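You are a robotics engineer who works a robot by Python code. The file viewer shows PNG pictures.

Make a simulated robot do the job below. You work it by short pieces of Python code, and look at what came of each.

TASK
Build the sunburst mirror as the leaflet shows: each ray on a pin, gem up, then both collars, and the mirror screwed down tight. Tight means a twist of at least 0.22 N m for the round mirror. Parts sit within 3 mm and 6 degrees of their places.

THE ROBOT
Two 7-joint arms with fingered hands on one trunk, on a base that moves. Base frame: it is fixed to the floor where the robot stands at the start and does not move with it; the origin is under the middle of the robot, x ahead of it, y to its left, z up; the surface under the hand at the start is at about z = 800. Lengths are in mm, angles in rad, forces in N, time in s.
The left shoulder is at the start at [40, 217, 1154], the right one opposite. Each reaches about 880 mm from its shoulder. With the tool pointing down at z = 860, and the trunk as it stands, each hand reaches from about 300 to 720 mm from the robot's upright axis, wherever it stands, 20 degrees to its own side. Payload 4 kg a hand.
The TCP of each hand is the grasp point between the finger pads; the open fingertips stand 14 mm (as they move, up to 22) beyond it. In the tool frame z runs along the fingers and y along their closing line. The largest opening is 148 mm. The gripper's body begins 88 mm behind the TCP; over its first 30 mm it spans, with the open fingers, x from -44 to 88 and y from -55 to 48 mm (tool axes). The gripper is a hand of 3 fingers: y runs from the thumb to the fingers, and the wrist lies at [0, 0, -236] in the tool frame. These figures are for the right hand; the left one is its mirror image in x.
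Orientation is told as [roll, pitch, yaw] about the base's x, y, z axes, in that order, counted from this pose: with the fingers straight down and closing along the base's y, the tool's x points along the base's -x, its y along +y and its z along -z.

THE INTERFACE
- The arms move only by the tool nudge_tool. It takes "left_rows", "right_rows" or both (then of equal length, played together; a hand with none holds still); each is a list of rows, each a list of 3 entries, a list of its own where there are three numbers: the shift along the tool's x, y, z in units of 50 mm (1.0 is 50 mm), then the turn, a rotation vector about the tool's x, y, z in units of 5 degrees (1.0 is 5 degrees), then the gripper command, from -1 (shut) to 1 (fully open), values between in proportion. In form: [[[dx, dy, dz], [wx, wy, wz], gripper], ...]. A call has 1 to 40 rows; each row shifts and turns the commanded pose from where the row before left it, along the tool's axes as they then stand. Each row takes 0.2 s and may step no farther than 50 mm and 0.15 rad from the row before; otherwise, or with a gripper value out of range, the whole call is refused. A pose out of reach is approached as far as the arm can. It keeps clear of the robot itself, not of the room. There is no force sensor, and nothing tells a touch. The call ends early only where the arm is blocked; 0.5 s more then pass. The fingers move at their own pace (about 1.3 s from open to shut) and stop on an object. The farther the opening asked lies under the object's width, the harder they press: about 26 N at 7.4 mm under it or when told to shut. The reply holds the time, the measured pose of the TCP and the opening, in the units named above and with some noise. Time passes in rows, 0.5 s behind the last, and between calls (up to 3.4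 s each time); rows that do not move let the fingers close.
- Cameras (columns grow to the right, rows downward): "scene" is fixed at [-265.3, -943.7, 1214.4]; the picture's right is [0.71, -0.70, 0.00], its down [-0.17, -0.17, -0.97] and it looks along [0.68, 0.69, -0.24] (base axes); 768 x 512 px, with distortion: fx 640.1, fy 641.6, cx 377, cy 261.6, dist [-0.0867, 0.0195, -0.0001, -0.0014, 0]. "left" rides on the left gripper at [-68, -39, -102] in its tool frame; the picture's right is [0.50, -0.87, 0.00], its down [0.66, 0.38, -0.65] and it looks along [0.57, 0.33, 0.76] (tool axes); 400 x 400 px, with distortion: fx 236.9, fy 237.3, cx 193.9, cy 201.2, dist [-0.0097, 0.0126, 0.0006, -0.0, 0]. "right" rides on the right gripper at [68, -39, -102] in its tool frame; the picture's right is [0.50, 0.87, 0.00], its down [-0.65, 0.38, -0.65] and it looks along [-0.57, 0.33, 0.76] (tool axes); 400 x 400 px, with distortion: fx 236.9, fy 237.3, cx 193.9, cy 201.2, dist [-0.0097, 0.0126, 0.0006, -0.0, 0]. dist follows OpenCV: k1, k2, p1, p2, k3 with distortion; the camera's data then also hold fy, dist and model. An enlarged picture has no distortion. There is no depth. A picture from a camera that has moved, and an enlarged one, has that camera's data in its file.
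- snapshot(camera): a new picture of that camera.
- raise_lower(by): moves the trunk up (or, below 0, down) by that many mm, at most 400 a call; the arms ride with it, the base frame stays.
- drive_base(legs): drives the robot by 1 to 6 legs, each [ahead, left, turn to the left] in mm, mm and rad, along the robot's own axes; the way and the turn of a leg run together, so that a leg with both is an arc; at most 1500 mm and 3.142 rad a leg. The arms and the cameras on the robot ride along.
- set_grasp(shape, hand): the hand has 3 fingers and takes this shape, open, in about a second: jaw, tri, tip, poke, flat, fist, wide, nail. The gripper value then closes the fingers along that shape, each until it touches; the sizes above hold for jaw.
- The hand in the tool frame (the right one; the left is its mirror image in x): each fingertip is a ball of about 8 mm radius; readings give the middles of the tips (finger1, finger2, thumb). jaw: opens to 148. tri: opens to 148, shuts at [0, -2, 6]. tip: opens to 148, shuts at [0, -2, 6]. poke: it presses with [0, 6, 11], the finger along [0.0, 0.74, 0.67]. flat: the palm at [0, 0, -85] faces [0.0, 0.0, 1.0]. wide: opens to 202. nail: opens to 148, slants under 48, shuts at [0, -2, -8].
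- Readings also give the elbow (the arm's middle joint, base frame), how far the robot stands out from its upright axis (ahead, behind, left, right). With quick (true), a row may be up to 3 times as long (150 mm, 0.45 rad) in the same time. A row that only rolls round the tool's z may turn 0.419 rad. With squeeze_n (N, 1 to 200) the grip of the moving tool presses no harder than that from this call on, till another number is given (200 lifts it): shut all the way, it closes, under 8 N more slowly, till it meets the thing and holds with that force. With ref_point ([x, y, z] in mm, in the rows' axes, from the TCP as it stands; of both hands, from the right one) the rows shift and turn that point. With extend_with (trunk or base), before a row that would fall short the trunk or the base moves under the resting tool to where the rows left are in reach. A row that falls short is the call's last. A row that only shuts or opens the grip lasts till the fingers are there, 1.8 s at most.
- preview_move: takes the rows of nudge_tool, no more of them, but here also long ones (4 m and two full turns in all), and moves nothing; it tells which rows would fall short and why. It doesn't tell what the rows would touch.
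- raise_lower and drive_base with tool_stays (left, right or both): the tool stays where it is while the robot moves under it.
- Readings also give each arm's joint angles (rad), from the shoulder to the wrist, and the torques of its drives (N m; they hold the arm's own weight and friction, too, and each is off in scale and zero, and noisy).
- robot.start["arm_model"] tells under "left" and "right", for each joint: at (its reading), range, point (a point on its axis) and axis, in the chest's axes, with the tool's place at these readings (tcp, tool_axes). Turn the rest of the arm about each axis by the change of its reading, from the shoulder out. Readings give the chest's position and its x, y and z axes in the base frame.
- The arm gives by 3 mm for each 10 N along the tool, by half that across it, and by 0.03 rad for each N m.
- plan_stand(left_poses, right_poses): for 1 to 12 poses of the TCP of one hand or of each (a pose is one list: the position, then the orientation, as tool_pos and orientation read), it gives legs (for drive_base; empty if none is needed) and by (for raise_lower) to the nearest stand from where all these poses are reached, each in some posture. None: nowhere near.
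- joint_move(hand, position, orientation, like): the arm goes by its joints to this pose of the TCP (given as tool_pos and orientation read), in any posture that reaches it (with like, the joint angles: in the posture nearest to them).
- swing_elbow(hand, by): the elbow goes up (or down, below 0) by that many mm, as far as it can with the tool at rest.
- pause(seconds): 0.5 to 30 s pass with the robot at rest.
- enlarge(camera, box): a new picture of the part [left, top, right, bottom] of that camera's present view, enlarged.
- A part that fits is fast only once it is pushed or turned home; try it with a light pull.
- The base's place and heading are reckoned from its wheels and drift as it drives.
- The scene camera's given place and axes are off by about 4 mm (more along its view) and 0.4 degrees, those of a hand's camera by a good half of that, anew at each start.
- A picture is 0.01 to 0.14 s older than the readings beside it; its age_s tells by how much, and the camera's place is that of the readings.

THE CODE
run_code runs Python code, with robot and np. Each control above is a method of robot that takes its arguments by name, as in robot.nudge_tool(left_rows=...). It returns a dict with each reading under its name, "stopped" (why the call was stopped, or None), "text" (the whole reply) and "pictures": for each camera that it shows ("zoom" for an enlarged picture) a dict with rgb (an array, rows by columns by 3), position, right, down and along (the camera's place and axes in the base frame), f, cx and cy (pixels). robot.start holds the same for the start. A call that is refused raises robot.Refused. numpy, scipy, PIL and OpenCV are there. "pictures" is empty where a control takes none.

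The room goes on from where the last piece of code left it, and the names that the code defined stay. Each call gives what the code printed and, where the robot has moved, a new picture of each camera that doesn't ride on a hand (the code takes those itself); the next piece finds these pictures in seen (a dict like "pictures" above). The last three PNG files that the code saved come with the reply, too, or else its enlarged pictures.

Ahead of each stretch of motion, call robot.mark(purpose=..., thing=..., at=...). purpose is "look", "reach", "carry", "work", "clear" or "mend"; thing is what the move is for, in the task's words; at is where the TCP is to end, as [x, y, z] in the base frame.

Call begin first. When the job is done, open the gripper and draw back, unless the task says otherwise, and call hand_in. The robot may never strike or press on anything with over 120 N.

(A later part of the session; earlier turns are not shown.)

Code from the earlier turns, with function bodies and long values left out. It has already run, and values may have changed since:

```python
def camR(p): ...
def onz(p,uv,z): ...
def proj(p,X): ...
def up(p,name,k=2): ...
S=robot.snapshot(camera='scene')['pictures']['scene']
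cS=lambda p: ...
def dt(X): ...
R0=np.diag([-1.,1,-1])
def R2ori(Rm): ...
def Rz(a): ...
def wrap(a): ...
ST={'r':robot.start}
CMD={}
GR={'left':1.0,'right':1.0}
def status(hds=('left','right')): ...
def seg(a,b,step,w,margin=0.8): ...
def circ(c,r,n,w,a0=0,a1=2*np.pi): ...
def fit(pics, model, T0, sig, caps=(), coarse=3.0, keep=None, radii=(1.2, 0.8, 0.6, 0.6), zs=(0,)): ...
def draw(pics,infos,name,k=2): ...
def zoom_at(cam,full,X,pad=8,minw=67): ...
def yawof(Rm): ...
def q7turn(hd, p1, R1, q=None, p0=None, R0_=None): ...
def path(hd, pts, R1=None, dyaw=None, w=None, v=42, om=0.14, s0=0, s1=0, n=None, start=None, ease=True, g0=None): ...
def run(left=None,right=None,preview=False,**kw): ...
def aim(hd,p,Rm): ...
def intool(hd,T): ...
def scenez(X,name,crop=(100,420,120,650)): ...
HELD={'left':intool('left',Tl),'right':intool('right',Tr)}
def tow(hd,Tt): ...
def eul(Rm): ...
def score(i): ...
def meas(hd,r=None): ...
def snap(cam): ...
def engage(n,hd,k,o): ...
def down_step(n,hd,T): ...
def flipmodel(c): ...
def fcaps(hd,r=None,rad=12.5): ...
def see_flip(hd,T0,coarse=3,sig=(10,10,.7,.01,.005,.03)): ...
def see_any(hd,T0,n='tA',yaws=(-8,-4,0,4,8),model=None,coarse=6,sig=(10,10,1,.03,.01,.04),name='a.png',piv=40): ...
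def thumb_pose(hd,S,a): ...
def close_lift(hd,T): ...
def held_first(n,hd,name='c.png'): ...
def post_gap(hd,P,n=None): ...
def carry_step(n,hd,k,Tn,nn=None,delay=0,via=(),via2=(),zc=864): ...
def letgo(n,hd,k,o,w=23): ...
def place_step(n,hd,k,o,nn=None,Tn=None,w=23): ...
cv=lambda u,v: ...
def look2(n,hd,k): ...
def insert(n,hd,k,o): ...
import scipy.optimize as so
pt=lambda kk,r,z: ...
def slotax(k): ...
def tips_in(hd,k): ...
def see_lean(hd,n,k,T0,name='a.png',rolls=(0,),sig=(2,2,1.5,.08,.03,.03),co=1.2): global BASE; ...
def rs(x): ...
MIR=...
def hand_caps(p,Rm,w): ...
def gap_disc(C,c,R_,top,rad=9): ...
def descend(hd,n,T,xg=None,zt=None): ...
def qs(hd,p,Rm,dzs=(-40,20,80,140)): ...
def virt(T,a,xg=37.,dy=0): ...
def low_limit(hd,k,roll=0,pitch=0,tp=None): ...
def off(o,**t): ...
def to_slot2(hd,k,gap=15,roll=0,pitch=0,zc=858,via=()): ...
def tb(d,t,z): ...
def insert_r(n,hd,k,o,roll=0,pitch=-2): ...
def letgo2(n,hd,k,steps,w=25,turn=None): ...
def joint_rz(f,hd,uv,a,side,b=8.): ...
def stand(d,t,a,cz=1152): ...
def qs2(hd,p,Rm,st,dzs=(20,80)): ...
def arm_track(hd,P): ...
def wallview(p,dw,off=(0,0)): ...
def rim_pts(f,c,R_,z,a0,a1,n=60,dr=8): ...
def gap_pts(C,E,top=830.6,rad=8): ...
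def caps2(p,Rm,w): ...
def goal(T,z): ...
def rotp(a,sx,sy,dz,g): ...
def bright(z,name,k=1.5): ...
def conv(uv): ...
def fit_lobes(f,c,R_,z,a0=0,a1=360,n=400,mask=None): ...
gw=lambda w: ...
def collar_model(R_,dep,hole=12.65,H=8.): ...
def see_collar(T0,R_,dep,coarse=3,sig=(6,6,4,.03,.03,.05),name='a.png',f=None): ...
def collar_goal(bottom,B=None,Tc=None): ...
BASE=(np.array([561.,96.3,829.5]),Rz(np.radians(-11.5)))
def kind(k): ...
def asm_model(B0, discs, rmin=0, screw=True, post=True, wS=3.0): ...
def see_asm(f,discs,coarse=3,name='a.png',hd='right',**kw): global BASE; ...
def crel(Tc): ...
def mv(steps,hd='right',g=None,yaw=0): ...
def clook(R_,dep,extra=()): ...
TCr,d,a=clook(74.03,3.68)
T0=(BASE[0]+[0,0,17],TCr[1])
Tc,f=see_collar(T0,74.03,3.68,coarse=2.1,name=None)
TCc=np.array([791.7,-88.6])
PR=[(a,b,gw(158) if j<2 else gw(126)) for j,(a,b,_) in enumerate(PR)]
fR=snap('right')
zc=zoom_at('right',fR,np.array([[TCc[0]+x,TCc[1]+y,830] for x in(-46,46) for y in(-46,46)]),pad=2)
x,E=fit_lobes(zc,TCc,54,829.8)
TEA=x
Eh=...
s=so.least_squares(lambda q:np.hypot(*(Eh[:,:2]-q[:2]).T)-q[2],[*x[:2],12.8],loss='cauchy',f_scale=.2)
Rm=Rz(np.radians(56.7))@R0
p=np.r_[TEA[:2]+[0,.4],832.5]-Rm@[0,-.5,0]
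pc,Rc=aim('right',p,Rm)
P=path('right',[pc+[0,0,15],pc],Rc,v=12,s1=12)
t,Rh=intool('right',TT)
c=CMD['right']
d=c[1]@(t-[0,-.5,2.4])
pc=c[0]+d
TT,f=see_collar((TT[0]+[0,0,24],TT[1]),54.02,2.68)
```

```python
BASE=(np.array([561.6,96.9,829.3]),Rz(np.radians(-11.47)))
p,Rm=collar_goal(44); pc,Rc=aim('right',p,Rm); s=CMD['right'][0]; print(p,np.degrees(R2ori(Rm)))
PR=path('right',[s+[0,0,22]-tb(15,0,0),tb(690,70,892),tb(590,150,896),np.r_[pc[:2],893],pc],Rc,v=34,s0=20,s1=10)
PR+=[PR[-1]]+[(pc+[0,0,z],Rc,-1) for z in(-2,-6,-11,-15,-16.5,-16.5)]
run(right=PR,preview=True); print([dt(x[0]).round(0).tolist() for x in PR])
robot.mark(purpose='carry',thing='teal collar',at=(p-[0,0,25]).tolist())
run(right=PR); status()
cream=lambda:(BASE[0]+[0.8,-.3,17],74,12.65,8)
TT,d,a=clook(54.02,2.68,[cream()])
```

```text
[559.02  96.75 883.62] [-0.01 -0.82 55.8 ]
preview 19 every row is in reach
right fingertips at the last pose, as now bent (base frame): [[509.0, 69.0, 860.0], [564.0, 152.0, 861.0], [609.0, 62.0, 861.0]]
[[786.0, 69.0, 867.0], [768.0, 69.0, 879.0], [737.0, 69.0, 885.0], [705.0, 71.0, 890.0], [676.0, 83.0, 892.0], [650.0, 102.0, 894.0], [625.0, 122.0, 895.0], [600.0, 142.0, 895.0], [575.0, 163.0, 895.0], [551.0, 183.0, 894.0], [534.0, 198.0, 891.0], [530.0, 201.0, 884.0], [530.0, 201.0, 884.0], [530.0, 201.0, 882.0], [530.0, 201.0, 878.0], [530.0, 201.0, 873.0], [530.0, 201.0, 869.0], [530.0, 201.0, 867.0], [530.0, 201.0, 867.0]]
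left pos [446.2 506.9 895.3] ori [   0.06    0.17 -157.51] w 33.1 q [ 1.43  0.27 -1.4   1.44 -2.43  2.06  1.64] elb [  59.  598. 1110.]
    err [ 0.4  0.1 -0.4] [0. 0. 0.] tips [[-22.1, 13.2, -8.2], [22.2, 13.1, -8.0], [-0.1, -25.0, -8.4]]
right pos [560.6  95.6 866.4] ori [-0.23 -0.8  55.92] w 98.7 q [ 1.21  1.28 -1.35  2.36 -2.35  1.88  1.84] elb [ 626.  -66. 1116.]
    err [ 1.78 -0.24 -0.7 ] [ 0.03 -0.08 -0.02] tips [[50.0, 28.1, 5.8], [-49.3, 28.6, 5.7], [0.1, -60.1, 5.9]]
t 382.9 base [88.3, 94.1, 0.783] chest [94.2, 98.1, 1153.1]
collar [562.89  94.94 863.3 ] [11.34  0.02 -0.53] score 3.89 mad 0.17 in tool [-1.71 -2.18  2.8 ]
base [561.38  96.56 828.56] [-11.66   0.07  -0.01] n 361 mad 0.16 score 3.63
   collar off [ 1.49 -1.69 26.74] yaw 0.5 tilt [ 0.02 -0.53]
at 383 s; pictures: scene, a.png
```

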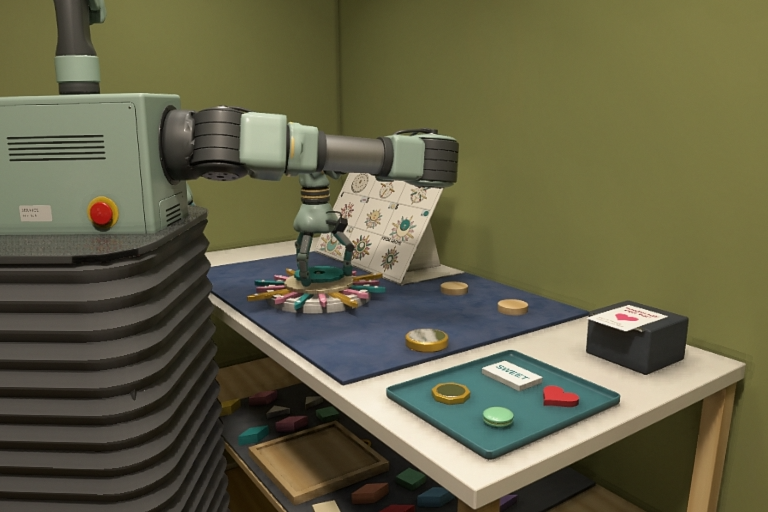

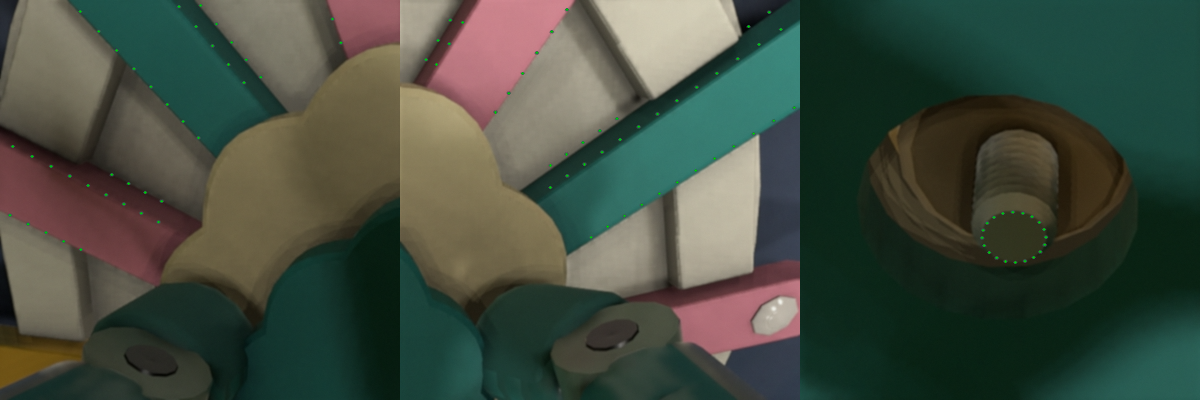

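```python
dx,dy=-d[0]*.85,-d[1]*.85; dz=21.2-d[2]
run(right=mv([(dx,dy,0),(dx,dy,dz*.1),(dx,dy,dz*.35),(dx,dy,dz*.7),(dx,dy,dz),(dx,dy,dz)],yaw=-.4))
TT,d,a=clook(54.02,2.68,[cream()]); print(ST['r']['right_fingertips'],ST['r']['right_width'])
```

```text
collar [561.83  96.14 859.24] [10.71  0.17 -0.48] score 4.16 mad 0.14 in tool [-1.63 -2.19  2.76]
base [561.06  96.8  829.04] [-11.58   0.01   0.  ] n 355 mad 0.16 score 3.78
   collar off [ 0.76 -0.73 22.21] yaw -0.2 tilt [ 0.17 -0.48]
[[50.0, 28.1, 5.8], [-49.3, 28.6, 5.7], [0.1, -60.1, 5.9]] 98.7
at 384 s; pictures: scene, a.png
```

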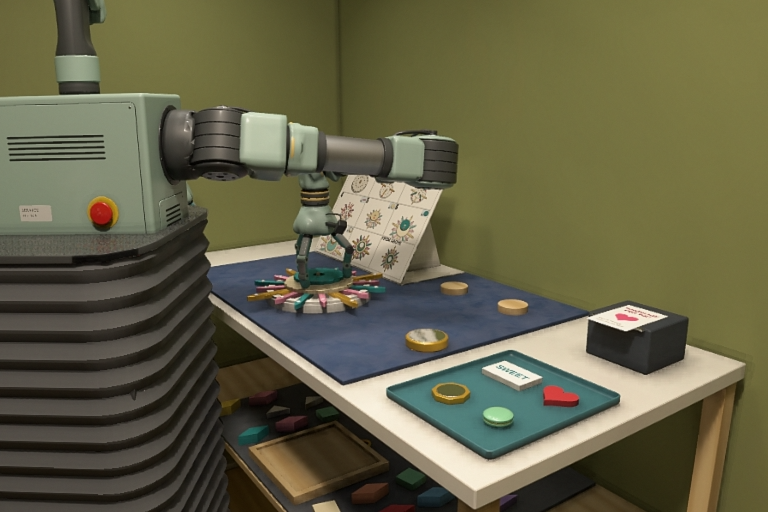

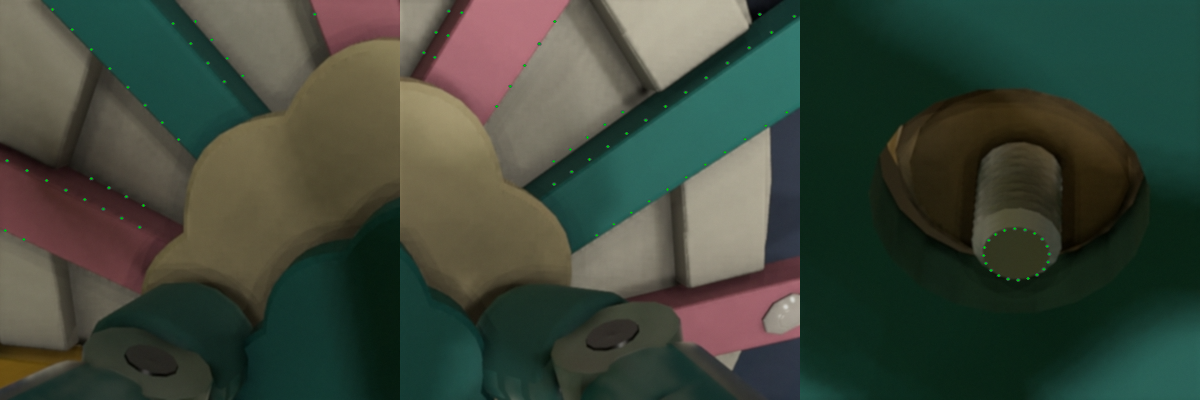

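```python
dx,dy=-d[0]*.75,-d[1]*.75
P=mv([(dx,dy,-.5),(dx,dy,-1.5),(dx,dy,-2.2),(dx,dy,-2.2)]); run(right=P)
robot.mark(purpose='clear',thing='teal collar',at=(meas('right')[0]+[0,0,25]).tolist())
run(right=mv([(0,0,0),(0,0,.7),(0,0,5),(0,0,13),(0,0,22)],g=gw(118)))
T0=(BASE[0]+[0,0,25],TT[1]); Tc,f=see_collar(T0,54.02,2.68,coarse=2.1,name=None); see_asm(f,[(Tc[0],54,12.65,8),cream()],post=False); d,a=crel(Tc); TEAL=Tc; up(f,'b.png',2)
zs=scenez(np.array([BASE[0]+[x,y,z] for x in(-45,45) for y in(-45,45) for z in(10,50)]),'c.png',crop=(0,512,0,768))
```

```text
collar [560.18  98.06 854.08] [11.04  0.39 -1.03] score 4.48 mad 0.07 in tool [-1.52 -1.86 28.19]
base [561.06  97.67 829.84] [-11.58  -0.02  -0.14] n 407 mad 0.18 score 3.91
   collar off [-0.91  0.18 16.24] yaw 0.1 tilt [ 0.39 -1.03]
at 388 s; pictures: scene, a.png, b.png, c.png
```

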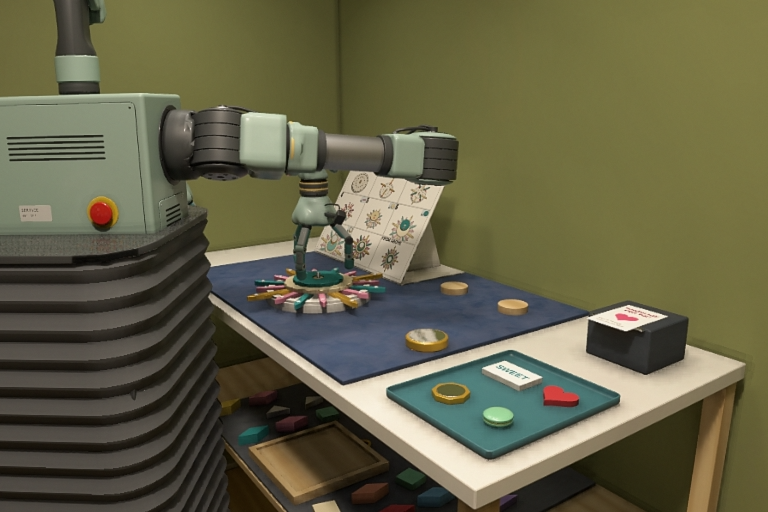

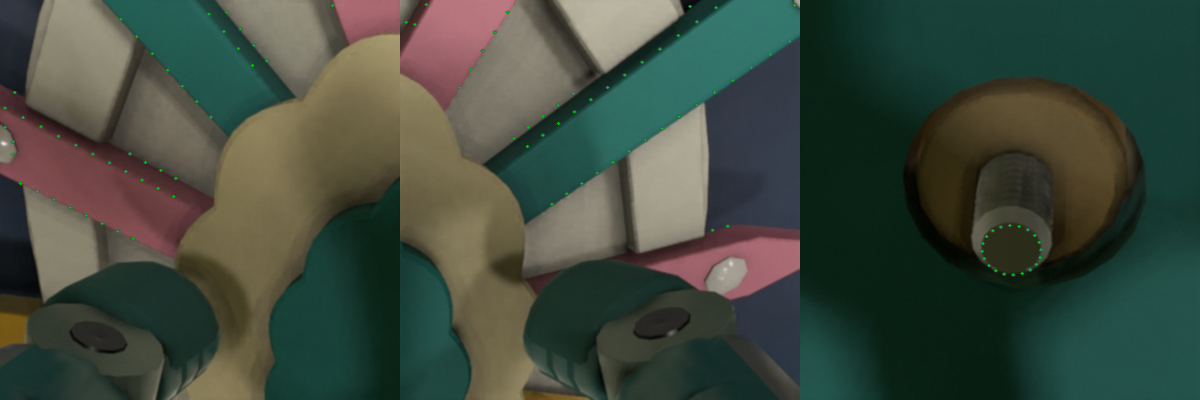

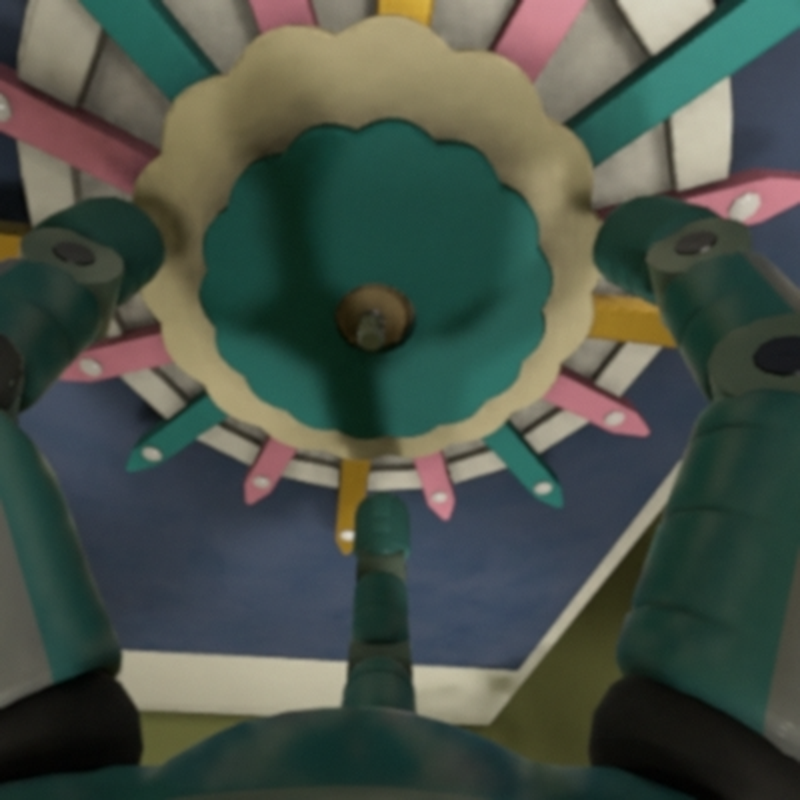

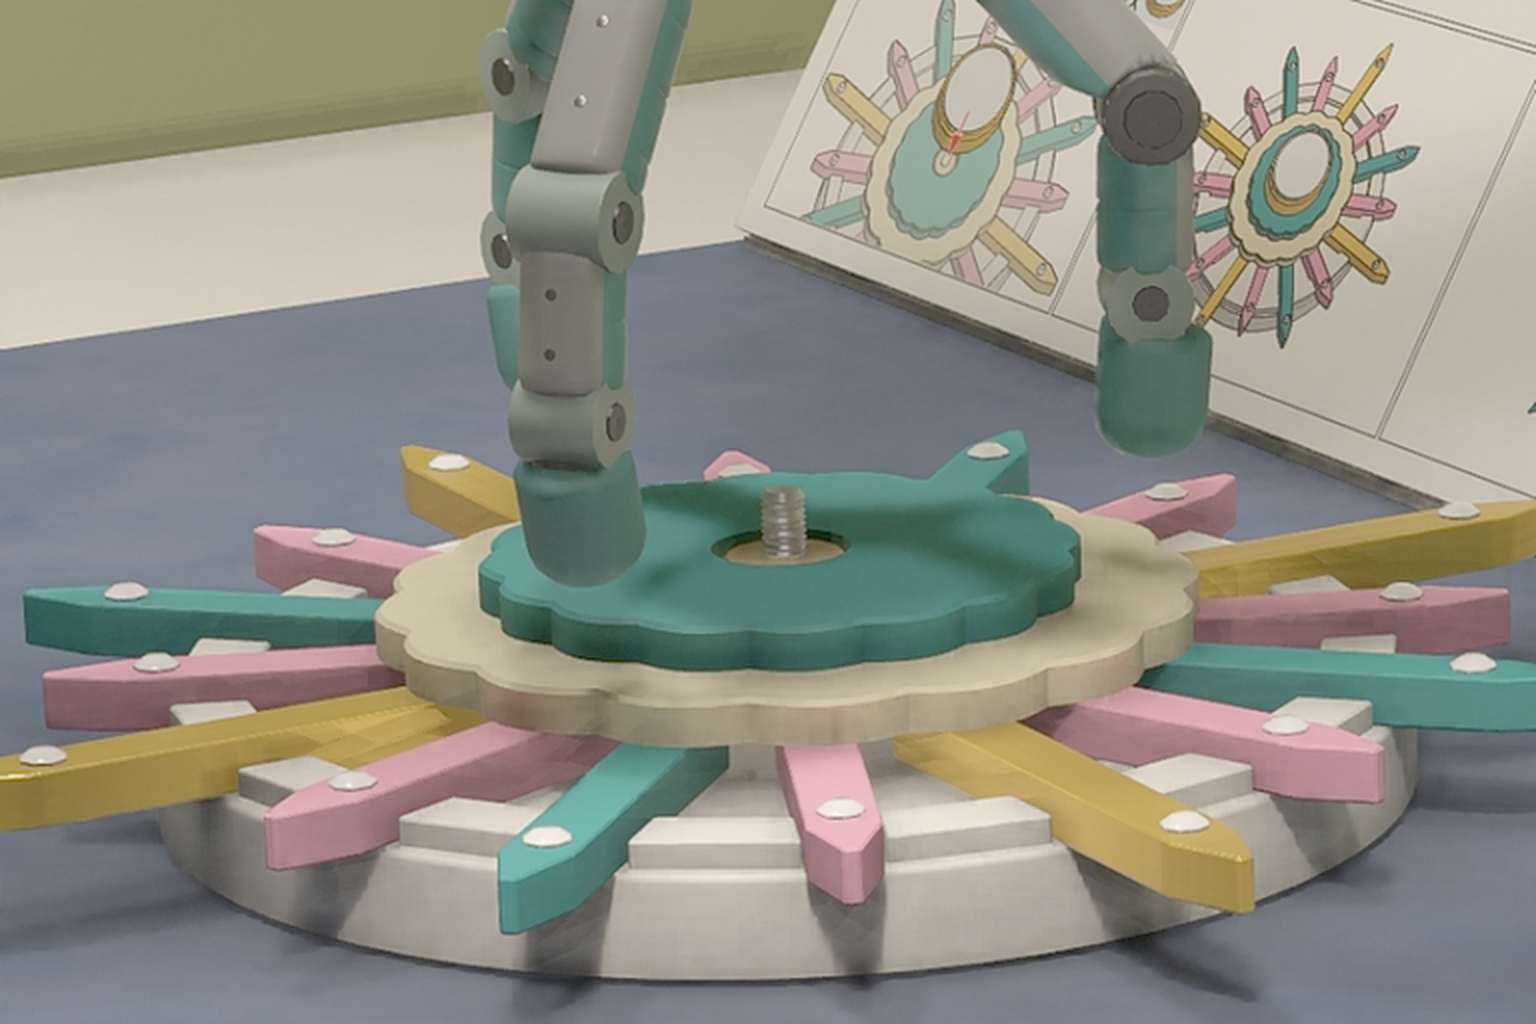

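```python
s=CMD['right'][0]; Rm=Rz(np.radians(202.5))@R0; p=np.r_[MIR[:2],858]; pc,Rc=aim('right',p,Rm); d,q,e=q7turn('right',p,Rm); print(np.degrees(d),q,e)
PR=path('right',[s+[0,-8,12],(s+pc)/2*[1,1,0]+[0,0,890],pc+[0,0,12],pc],Rc,wrap(yawof(Rc)-yawof(CMD['right'][1])),v=40,om=.148,s0=10,s1=12); PR=[(a,b,gw(118) if j<3 else gw(96)) for j,(a,b,_) in enumerate(PR)]
print([dt(x[0]).round(0).tolist() for x in PR]); run(right=PR,preview=True)
robot.mark(purpose='reach',thing='round mirror',at=[*MIR[:2],826])
run(right=PR+[PR[-1]]); status()
fR=snap('right'); up(fR,'b.png',2)
zM=zoom_at('right',fR,np.array([[MIR[0]+x,MIR[1]+y,z] for x in(-34,34) for y in(-34,34) for z in(810,826)]),pad=4); bright(zM,'a.png',2.5)
```

```text
147.09462643310104 [ 1.76  2.46 -1.8   2.26 -2.37  1.92 -1.98] 0.0008131787105252298
[[529.0, 195.0, 890.0], [530.0, 181.0, 892.0], [531.0, 161.0, 893.0], [532.0, 141.0, 892.0], [534.0, 121.0, 892.0], [535.0, 101.0, 892.0], [536.0, 81.0, 891.0], [537.0, 61.0, 891.0], [538.0, 41.0, 890.0], [539.0, 21.0, 889.0], [541.0, 1.0, 887.0], [542.0, -18.0, 885.0], [543.0, -38.0, 883.0], [544.0, -58.0, 881.0], [546.0, -78.0, 878.0], [547.0, -98.0, 876.0], [548.0, -118.0, 874.0], [549.0, -137.0, 871.0], [550.0, -151.0, 867.0], [551.0, -156.0, 857.0]]
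preview 20 every row is in reach
right fingertips at the last pose, as now bent (base frame): [[578.0, -268.0, 851.0], [471.0, -313.0, 851.0], [486.0, -198.0, 851.0]]
left pos [446.3 506.8 895.2] ori [   0.06    0.17 -157.51] w 33.1 q [ 1.43  0.26 -1.4   1.43 -2.43  2.06  1.63] elb [  58.  598. 1110.]
    err [ 0.5  0.  -0.5] [0. 0. 0.] tips [[-22.1, 13.2, -8.2], [22.2, 13.1, -8.0], [-0.1, -25.0, -8.4]]
right pos [ 511.7 -260.   857.5] ori [   0.11   -0.06 -157.51] w 95.5 q [ 0.96  2.34 -1.75  2.26 -1.89  0.97 -1.52] elb [ 399. -296. 1279.]
    err [ 1.36 -1.2   0.38] [-0.05 -0.04 -0.14] tips [[47.5, 27.8, 6.1], [-48.0, 27.5, 6.5], [-0.6, -56.5, 5.6]]
t 392.3 base [88.3, 94.1, 0.783] chest [93.3, 96.5, 1154.4]
at 392 s; pictures: scene, b.png, a.png
```

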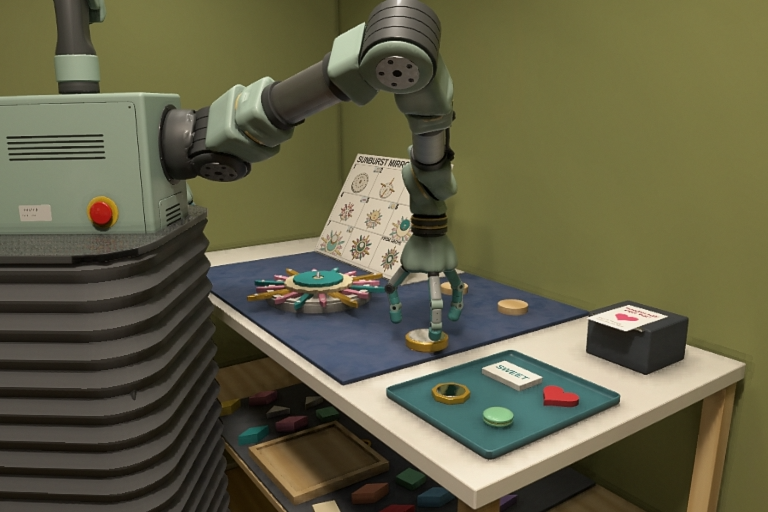

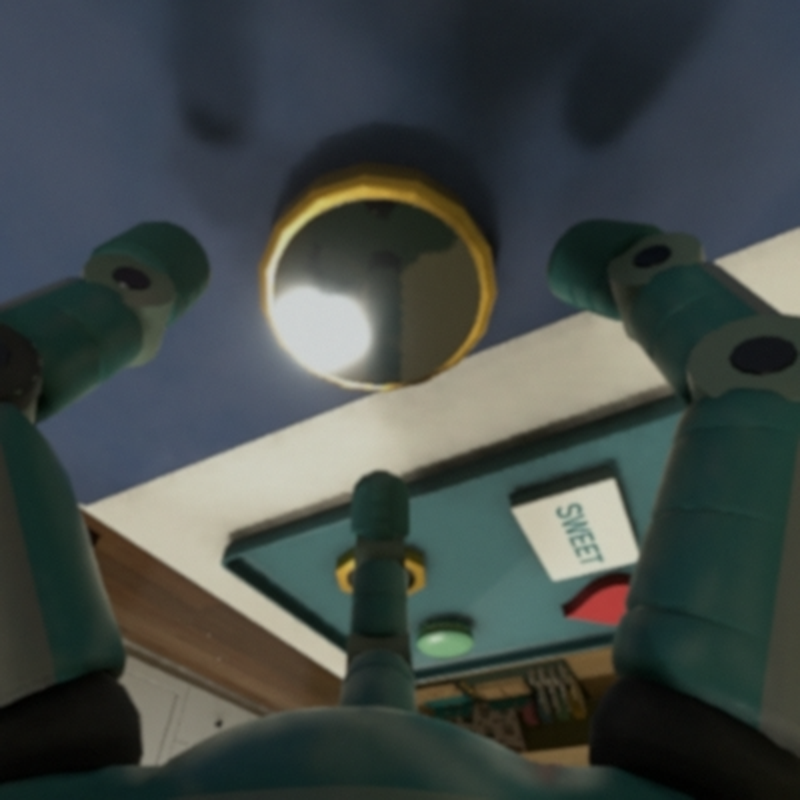

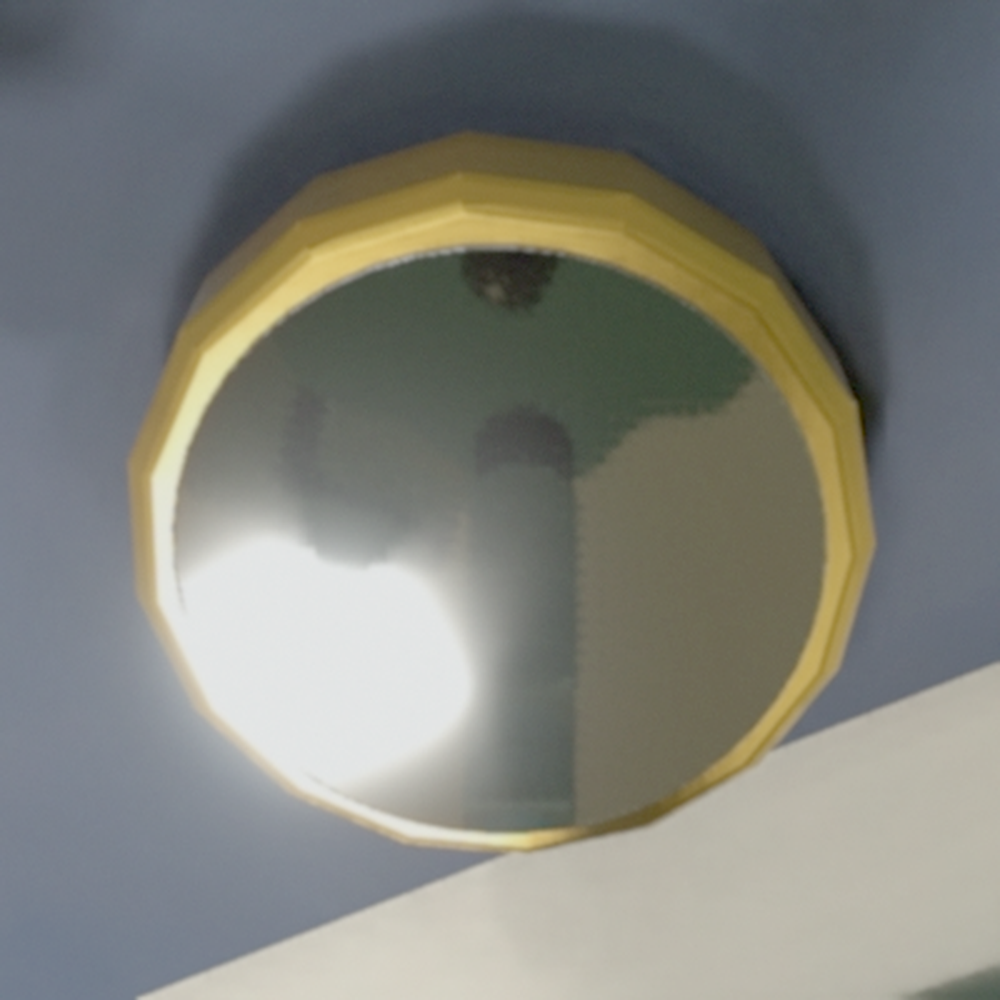

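```python
ringO=np.array([(463,173),(628,192),(768,275),(857,402),(875,545),(838,670),(755,765),(648,828),(527,852),(405,840),(293,790),(200,710),(142,597),(128,468),(180,335),(300,222)])/2.5
ringB={0:(470,130),1:(622,150),15:(315,178)}; ringC={0:(465,208),1:(617,226),2:(748,303),3:(832,420),4:(851,552),13:(150,480),14:(203,355),15:(312,252)}
gl=np.array([(480,249),(600,265),(700,315),(770,390),(815,480),(826,560),(800,670),(730,755),(640,808),(540,829),(180,480),(205,410),(280,320),(380,266)])/2.5
def rs(x):
    cx,cy,a0,R1,z1,R2,z2,R3,z3=x; r=[]; P=lambda R_,j,z:proj(zM,np.array([[cx+R_*np.cos(a0-j*np.pi/8),cy+R_*np.sin(a0-j*np.pi/8),809.6+z]]))[0]
    for j,u in enumerate(ringO): r+=list(P(R1,j,z1)-u)
    for j,u in ringB.items(): r+=list(P(R1,j,.4)-np.array(u)/2.5)
    for j,u in ringC.items(): r+=list(P(R2,j,z2)-np.array(u)/2.5)
    for u in gl: X=onz(zM,u,809.6+z3); r.append((np.hypot(X[0]-cx,X[1]-cy)-R3)*4)
    return np.array(r+[(z1-14)*3])
s=so.least_squares(rs,[511,-259,np.radians(55),37.7,14,35.5,16,33,16.5]); print(s.x,np.degrees(s.x[2]),np.abs(s.fun).max()); MD=s.x.copy()
def mirror_model(cam):
    _,_,_,R1,z1,R2,z2,R3,z3=MD; E=[]; V=lambda R_,j,z:np.array([R_*np.cos(j*np.pi/8),R_*np.sin(j*np.pi/8),z])
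    for j in range(16):
        n_=np.array([np.cos((j+.5)*np.pi/8),np.sin((j+.5)*np.pi/8)]); v=(cam[:2]@n_-R1*.98)/(cam[2]-z1); v2=v+(R1-R2)/(z2-z1)
        if v>.06: E+=seg(V(R1,j,.4),V(R1,j+1,.4),2,.8)
        if v2>.1: E+=seg(V(R1,j,z1),V(R1,j+1,z1),2,1. if v<0 else .5)
        E+=seg(V(R2,j,z2),V(R2,j+1,z2),2.5,.3)
    return E+circ([0,0,z3],R3,64,.6)
def see_mirror(T0,coarse=3,sig=(6,6,3,.03,.03,.08),name='a.png',f=None,hd='right',quiet=False):
    f=f or snap(hd); z=zoom_at(hd,f,np.array([[38*np.cos(a),38*np.sin(a),h_] for a in np.linspace(0,6.28,16) for h_ in(0,15)])@T0[1].T+T0[0],pad=6)
    T,i=fit([z],mirror_model,T0,sig,coarse=coarse,caps=fcaps(hd),radii=(1.3,.9,.6,.5),zs=(-1,0,1) if coarse else (0,))
    if not quiet: print('mirror',T[0],eul(T[1]),'score %.2f mad %.2f'%(score(i),i['mad']),'in tool',intool(hd,T)[0])
    if name: draw([z],[i],name,2)
    ST['mi']=i; return T,f
TM,f=see_mirror((np.r_[MD[:2],809.6],Rz(MD[2])),coarse=1.5)
```

```text
[ 512.21 -255.46    1.     37.09   14.08   34.72   15.37   31.86   16.92] 57.30781630635958 2.4676474794915464
mirror [ 512.27 -255.11  809.99] [56.81 -0.21  0.52] score 4.34 mad 0.12 in tool [ 2.58 -3.63 46.85]
at 392 s; pictures: a.png
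```

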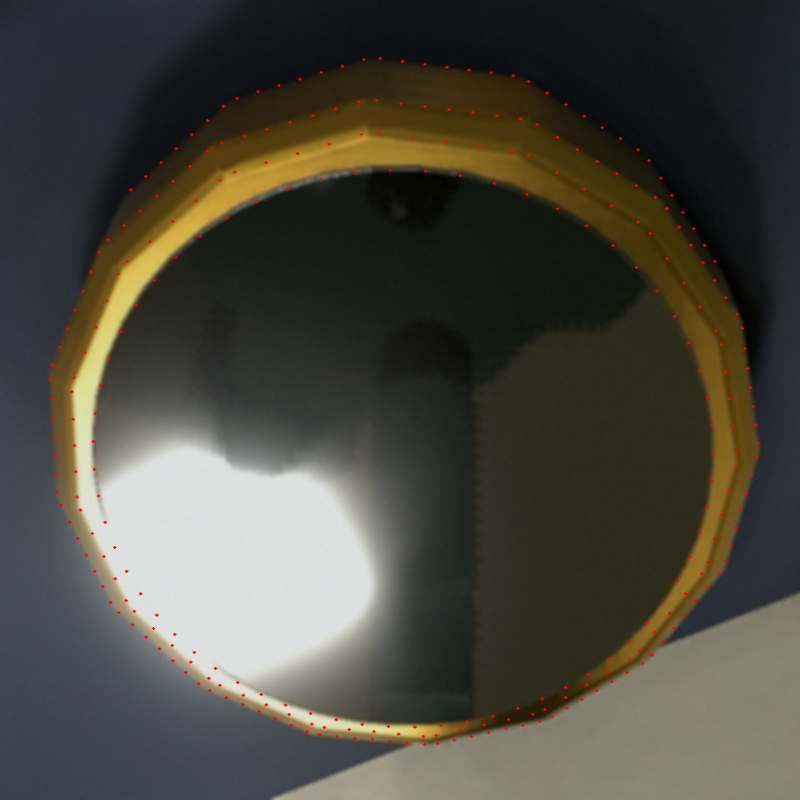

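```python
zS=zoom_at('scene',cS(S),np.array([[MD[0]+x,MD[1]+y,z] for x in(-40,40) for y in(-40,40) for z in(808,826)]),pad=2); bright(zS,'a.png',2)
print(zS['f'],np.linalg.norm(np.r_[MD[:2],815]-zS['position']), (np.r_[MD[:2],815]-zS['position'])@camR(zS)[2])
V=np.array([[MD[0]+MD[3]*np.cos(MD[2]+j*np.pi/8),MD[1]+MD[3]*np.sin(MD[2]+j*np.pi/8),809.6+14.08] for j in range(16)]); uv=proj(zS,V); print((uv*2).round(0).tolist())
```

```text
3784.6 1114.3531584668883 1103.0088613160585
[[696.0, 370.0], [609.0, 384.0], [544.0, 409.0], [510.0, 441.0], [515.0, 476.0], [558.0, 508.0], [634.0, 534.0], [732.0, 547.0], [834.0, 546.0], [925.0, 530.0], [990.0, 503.0], [1018.0, 470.0], [1007.0, 435.0], [960.0, 404.0], [884.0, 381.0], [792.0, 369.0]]
at 392 s; pictures: a.png
```

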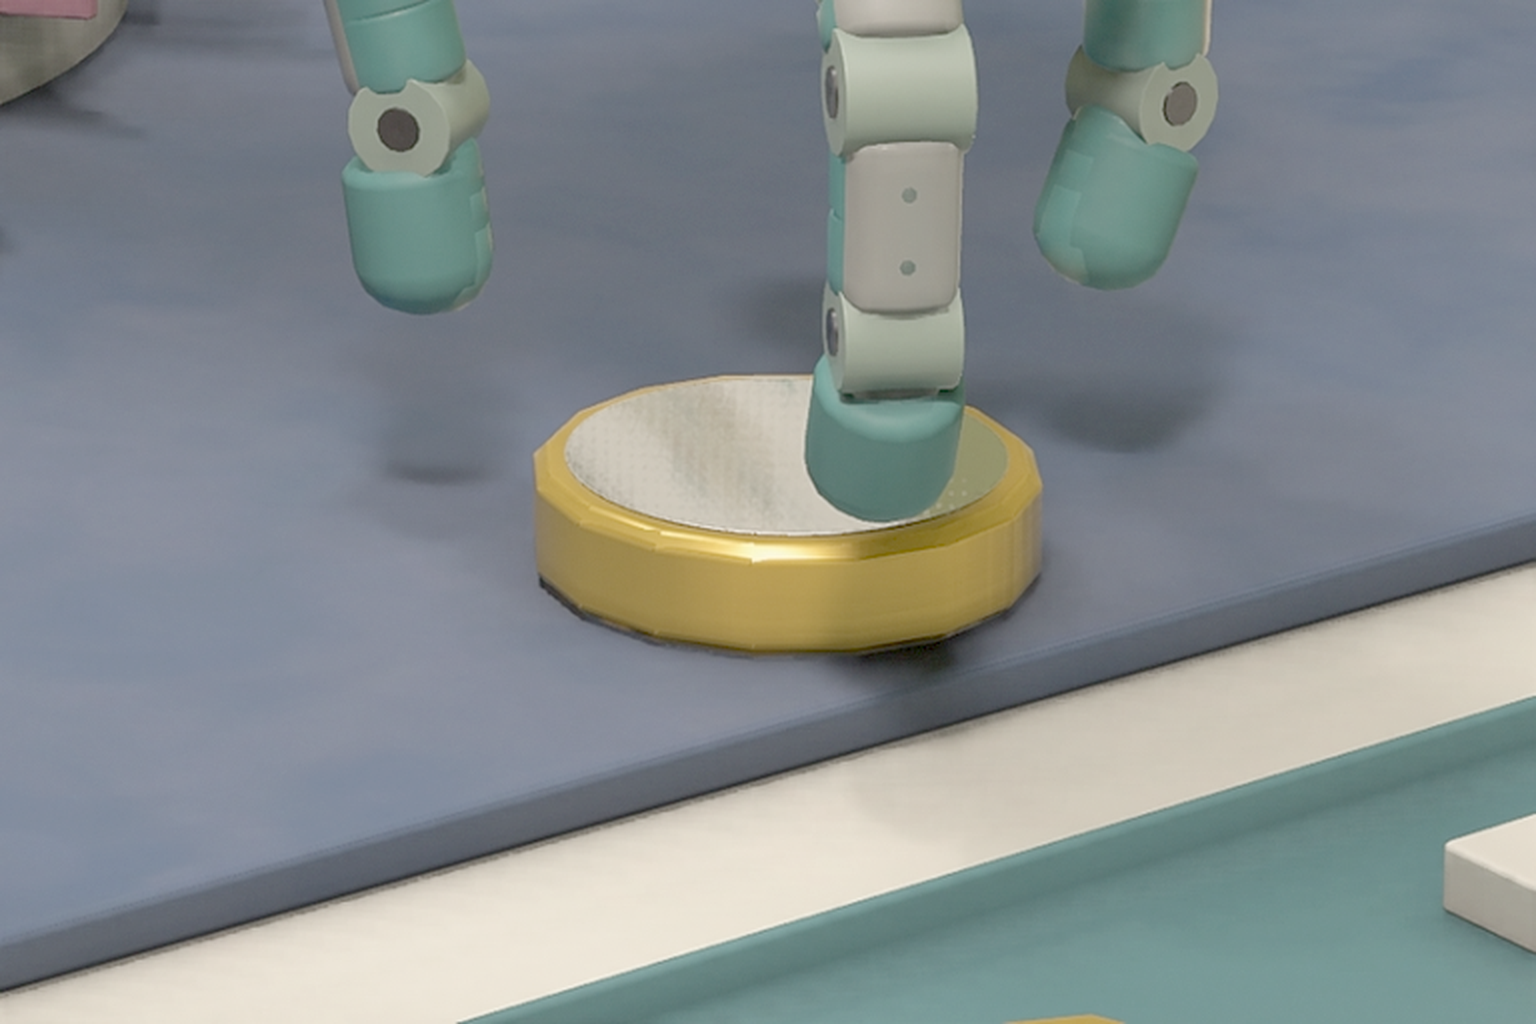

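```python
TIN=np.array([-.8,-1.2,16.])
t,Rh=intool('right',TM); c=CMD['right']; pc=c[0]+c[1]@(t-TIN)
P=path('right',[pc+[0,0,16],pc],c[1],v=13); run(right=P+[P[-1]])
TM,f=see_mirror(TM,coarse=2.4,name=None)
t,Rh=intool('right',TM); c=CMD['right']; d=c[1]@(t-TIN); print(d); assert np.abs(d).max()<5
pc=c[0]+d*.8
run(right=[(pc,c[1],GR['right'])]*(2 if np.abs(d).max()>1 else 0)+[(pc,c[1],-1)]*3+[(pc+[0,0,z],c[1],-1) for z in(1.5,4,9,16,24)],squeeze_n=12); status()
TM,f=see_mirror((TM[0]+[0,0,24],TM[1])); HELD['right']=intool('right',TM)
zS=zoom_at('scene',cS(S),np.array([[MD[0]+x,MD[1]+y,z] for x in(-40,40) for y in(-40,40) for z in(815,860)]),pad=2); bright(zS,'b.png',2)
```

```text
mirror [ 512.52 -255.18  808.85] [56.67 -0.23  0.17] score 4.43 mad 0.16 in tool [-0.13 -0.62 16.07]
[ 0.84 -0.28 -0.07]
left pos [446.  506.9 895.3] ori [   0.06    0.17 -157.51] w 33.1 q [ 1.42  0.26 -1.4   1.43 -2.43  2.06  1.63] elb [  58.  598. 1110.]
    err [ 0.2  0.1 -0.4] [0. 0. 0.] tips [[-22.1, 13.2, -8.2], [22.2, 13.1, -8.0], [-0.1, -25.0, -8.4]]
right pos [ 514.7 -256.8  848.6] ori [   0.11   -0.06 -157.51] w 67.5 q [ 0.98  2.31 -1.77  2.26 -1.92  0.97 -1.49] elb [ 405. -297. 1276.]
    err [ 1.52 -1.28 -1.61] [-0.05 -0.04 -0.14] tips [[36.5, 21.2, 5.6], [-36.8, 21.1, 6.2], [0.4, -39.7, 5.1]]
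t 397.0 base [88.3, 94.1, 0.783] chest [93.7, 96.1, 1155.2]
mirror [ 513.67 -257.38  834.59] [56.49  0.22  0.26] score 4.66 mad 0.09 in tool [-1.6   0.81 15.98]
at 397 s; pictures: scene, a.png, b.png
```

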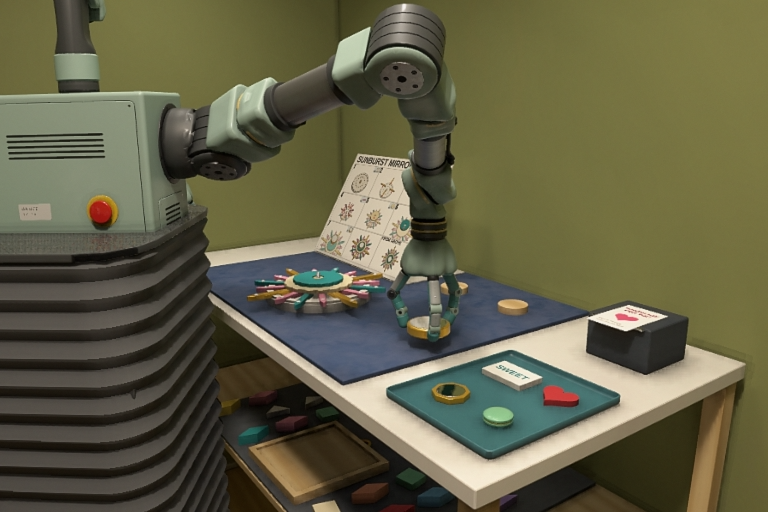

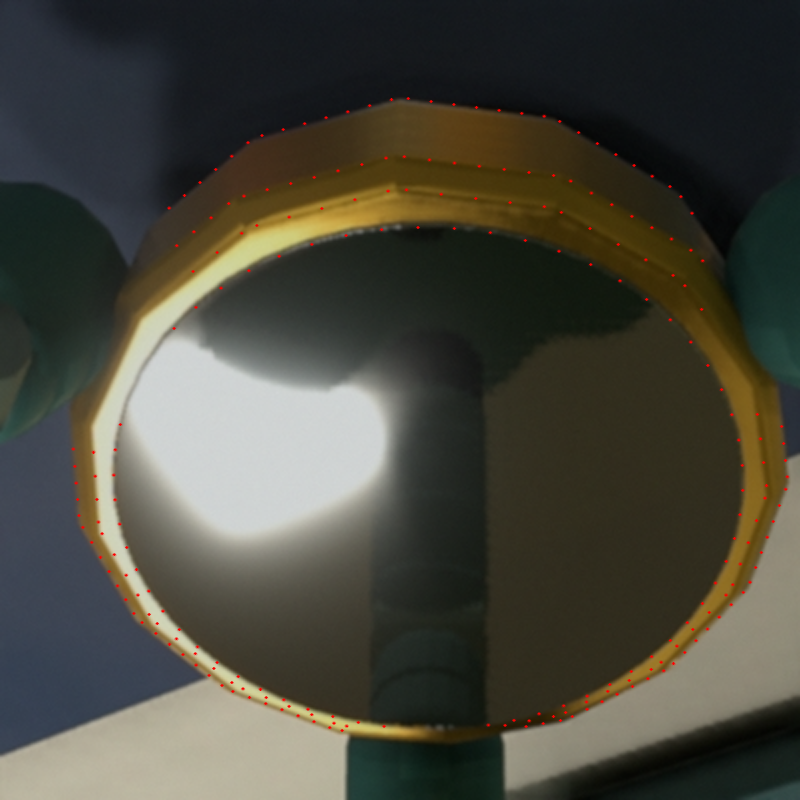

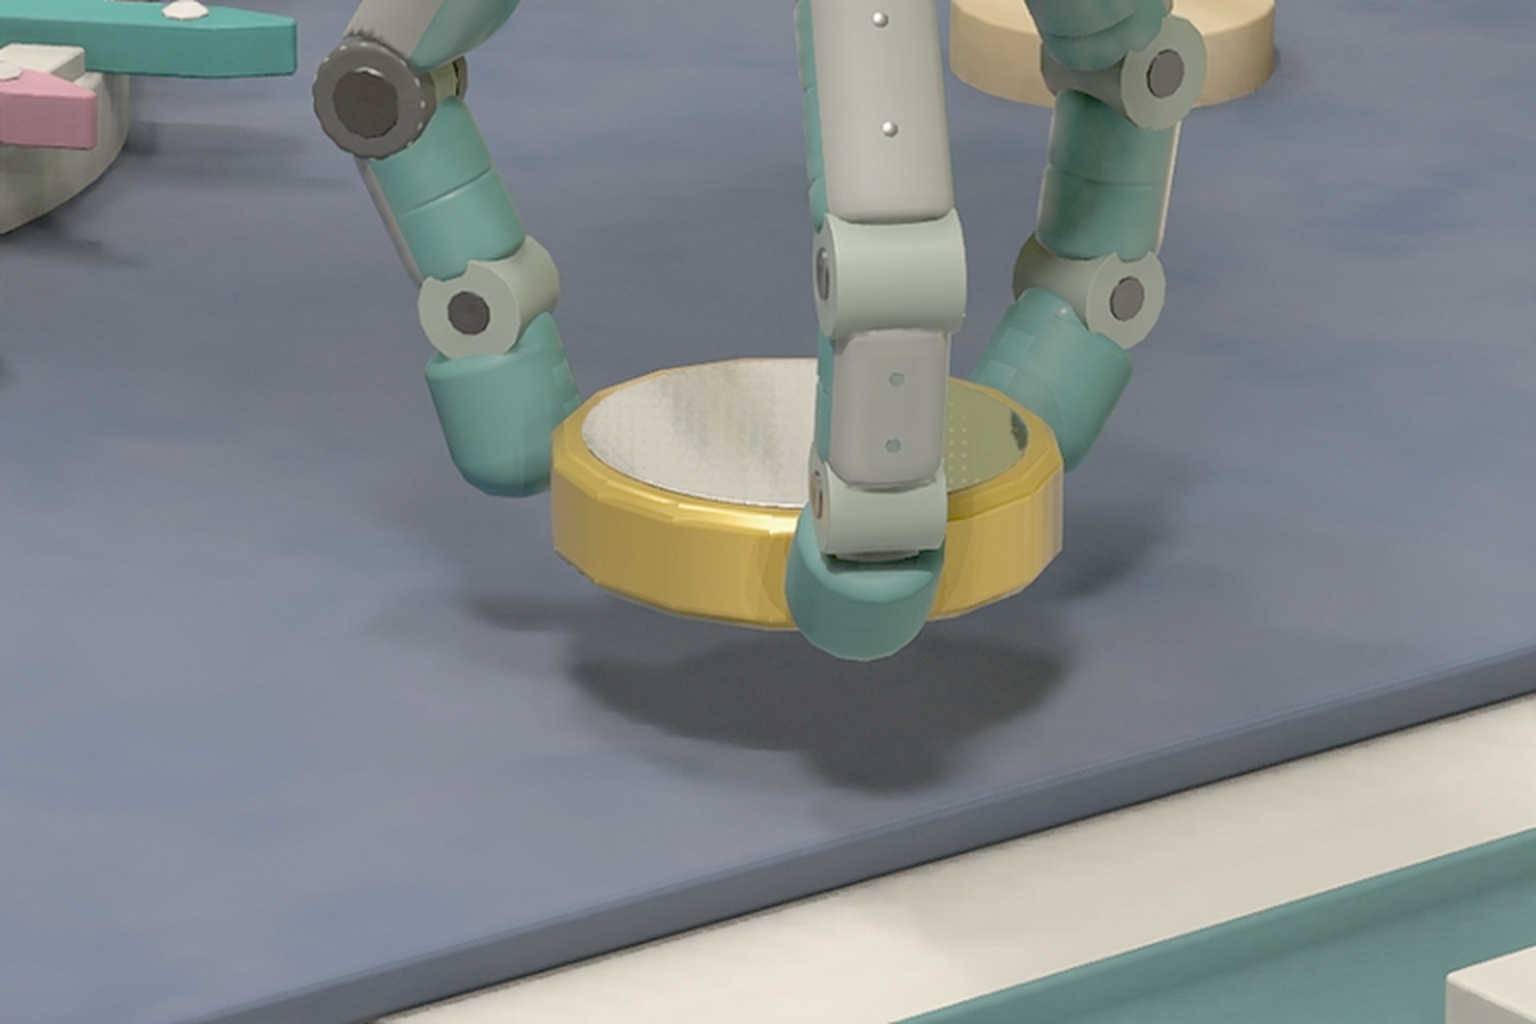

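```python
BASE=(np.array([561.3,96.9,829.3]),Rz(np.radians(-11.55)))
t,Rh=HELD['right']; Rm=Rz(np.radians(325))@R0; p=BASE[0]+[0,0,42]-Rm@t; pc,Rc=aim('right',p,Rm); s=CMD['right'][0]; d,q,e=q7turn('right',p,Rm); print(np.degrees(d),q,e)
PR=path('right',[s+[3,25,25],(s+pc)/2*[1,1,0]+[0,0,898],np.r_[pc[:2],899],pc],Rc,wrap(yawof(Rc)-yawof(CMD['right'][1])),v=36,om=.146,s0=10,s1=10)
print([dt(x[0]).round(0).tolist() for x in PR]); run(right=PR,preview=True)
robot.mark(purpose='carry',thing='round mirror',at=(p-[0,0,6]).tolist())
run(right=PR+[PR[-1]]); status()
def mlook(name='a.png',coarse=3):
    TM,f=see_mirror(tow('right',HELD['right']),coarse=1.5,name=None); HELD['right']=intool('right',TM)
    see_asm(f,[(TM[0]+[0,0,15],38,0,15),(BASE[0]+[0,0,25],54,0,8),(BASE[0]+[0,0,17],74,0,8)],post=False,screw=False,name=name,coarse=coarse)
    d=TM[0]-BASE[0]; d[:2]-=(BASE[1]@[0,0,30])[:2]; print('   mirror off',d.round(2),'tilt',eul(TM[1])[1:],'base tilt',eul(BASE[1])[1:]); return TM,d,f
TM,d,f=mlook(); up(f,'b.png',2)
def side(name='c.png'):
    z=zoom_at('scene',cS(S),np.array([[561+x,97+y,z] for x in(-45,45) for y in(-45,45) for z in(845,880)]),pad=2); bright(z,name,2); return z
zS=side(); print({k:v for k,v in ST['r'].items() if 'allow' in k or 'right_joint' in k})
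```

```text
122.49498306252843 [ 2.29  1.07 -2.55  2.34 -1.95  1.25 -2.57] 34.845983969629124
[[552.0, -144.0, 858.0], [551.0, -132.0, 868.0], [550.0, -111.0, 876.0], [548.0, -89.0, 881.0], [547.0, -66.0, 884.0], [545.0, -44.0, 888.0], [544.0, -21.0, 891.0], [542.0, 1.0, 894.0], [541.0, 24.0, 897.0], [539.0, 47.0, 898.0], [538.0, 69.0, 898.0], [536.0, 92.0, 898.0], [535.0, 115.0, 899.0], [533.0, 138.0, 899.0], [532.0, 160.0, 899.0], [530.0, 183.0, 898.0], [529.0, 199.0, 896.0], [529.0, 203.0, 887.0]]
preview 18 every row is in reach
right fingertips at the last pose, as now bent (base frame): [[540.0, 135.0, 880.0], [601.0, 93.0, 881.0], [535.0, 63.0, 881.0]]
left pos [446.2 506.7 895.4] ori [   0.06    0.17 -157.51] w 33.1 q [ 1.43  0.27 -1.4   1.44 -2.43  2.06  1.64] elb [  59.  597. 1111.]
    err [ 0.4 -0.1 -0.3] [0. 0. 0.] tips [[-22.1, 13.2, -8.2], [22.2, 13.1, -8.0], [-0.1, -25.0, -8.4]]
right pos [557.7  95.4 887.5] ori [  0.    -0.06 -34.78] w 67.4 q [ 0.99  1.24 -1.    2.36 -2.42  2.11 -2.99] elb [ 621.  -63. 1092.]
    err [-0.16 -2.21  0.58] [ 0.01 -0.08  0.1 ] tips [[36.5, 21.2, 5.6], [-36.6, 20.5, 6.0], [0.4, -39.7, 5.1]]
t 401.3 base [88.3, 94.1, 0.783] chest [93.6, 98.2, 1155.4]
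mirror [560.07  94.19 871.4 ] [179.77   0.04   0.18] score 4.63 mad 0.13 in tool [-1.22  0.77 15.9 ]
base [560.65  94.15 829.4 ] [-11.53   0.09   0.1 ] n 399 mad 0.12 score 4.03
   mirror off [-0.62  0.1  42.  ] tilt [0.04 0.18] base tilt [0.09 0.1 ]
{'right_joint angles': [0.991, 1.244, -1.005, 2.361, -2.416, 2.107, -2.988], 'right_joint torques': [9.11, 5.18, 5.12, 0.05, 0.1, 0.01, -0.07], "right joints allow a turn about the tool's z of": [6.283, 0.0]}
at 401 s; pictures: scene, a.png, b.png, c.png
```

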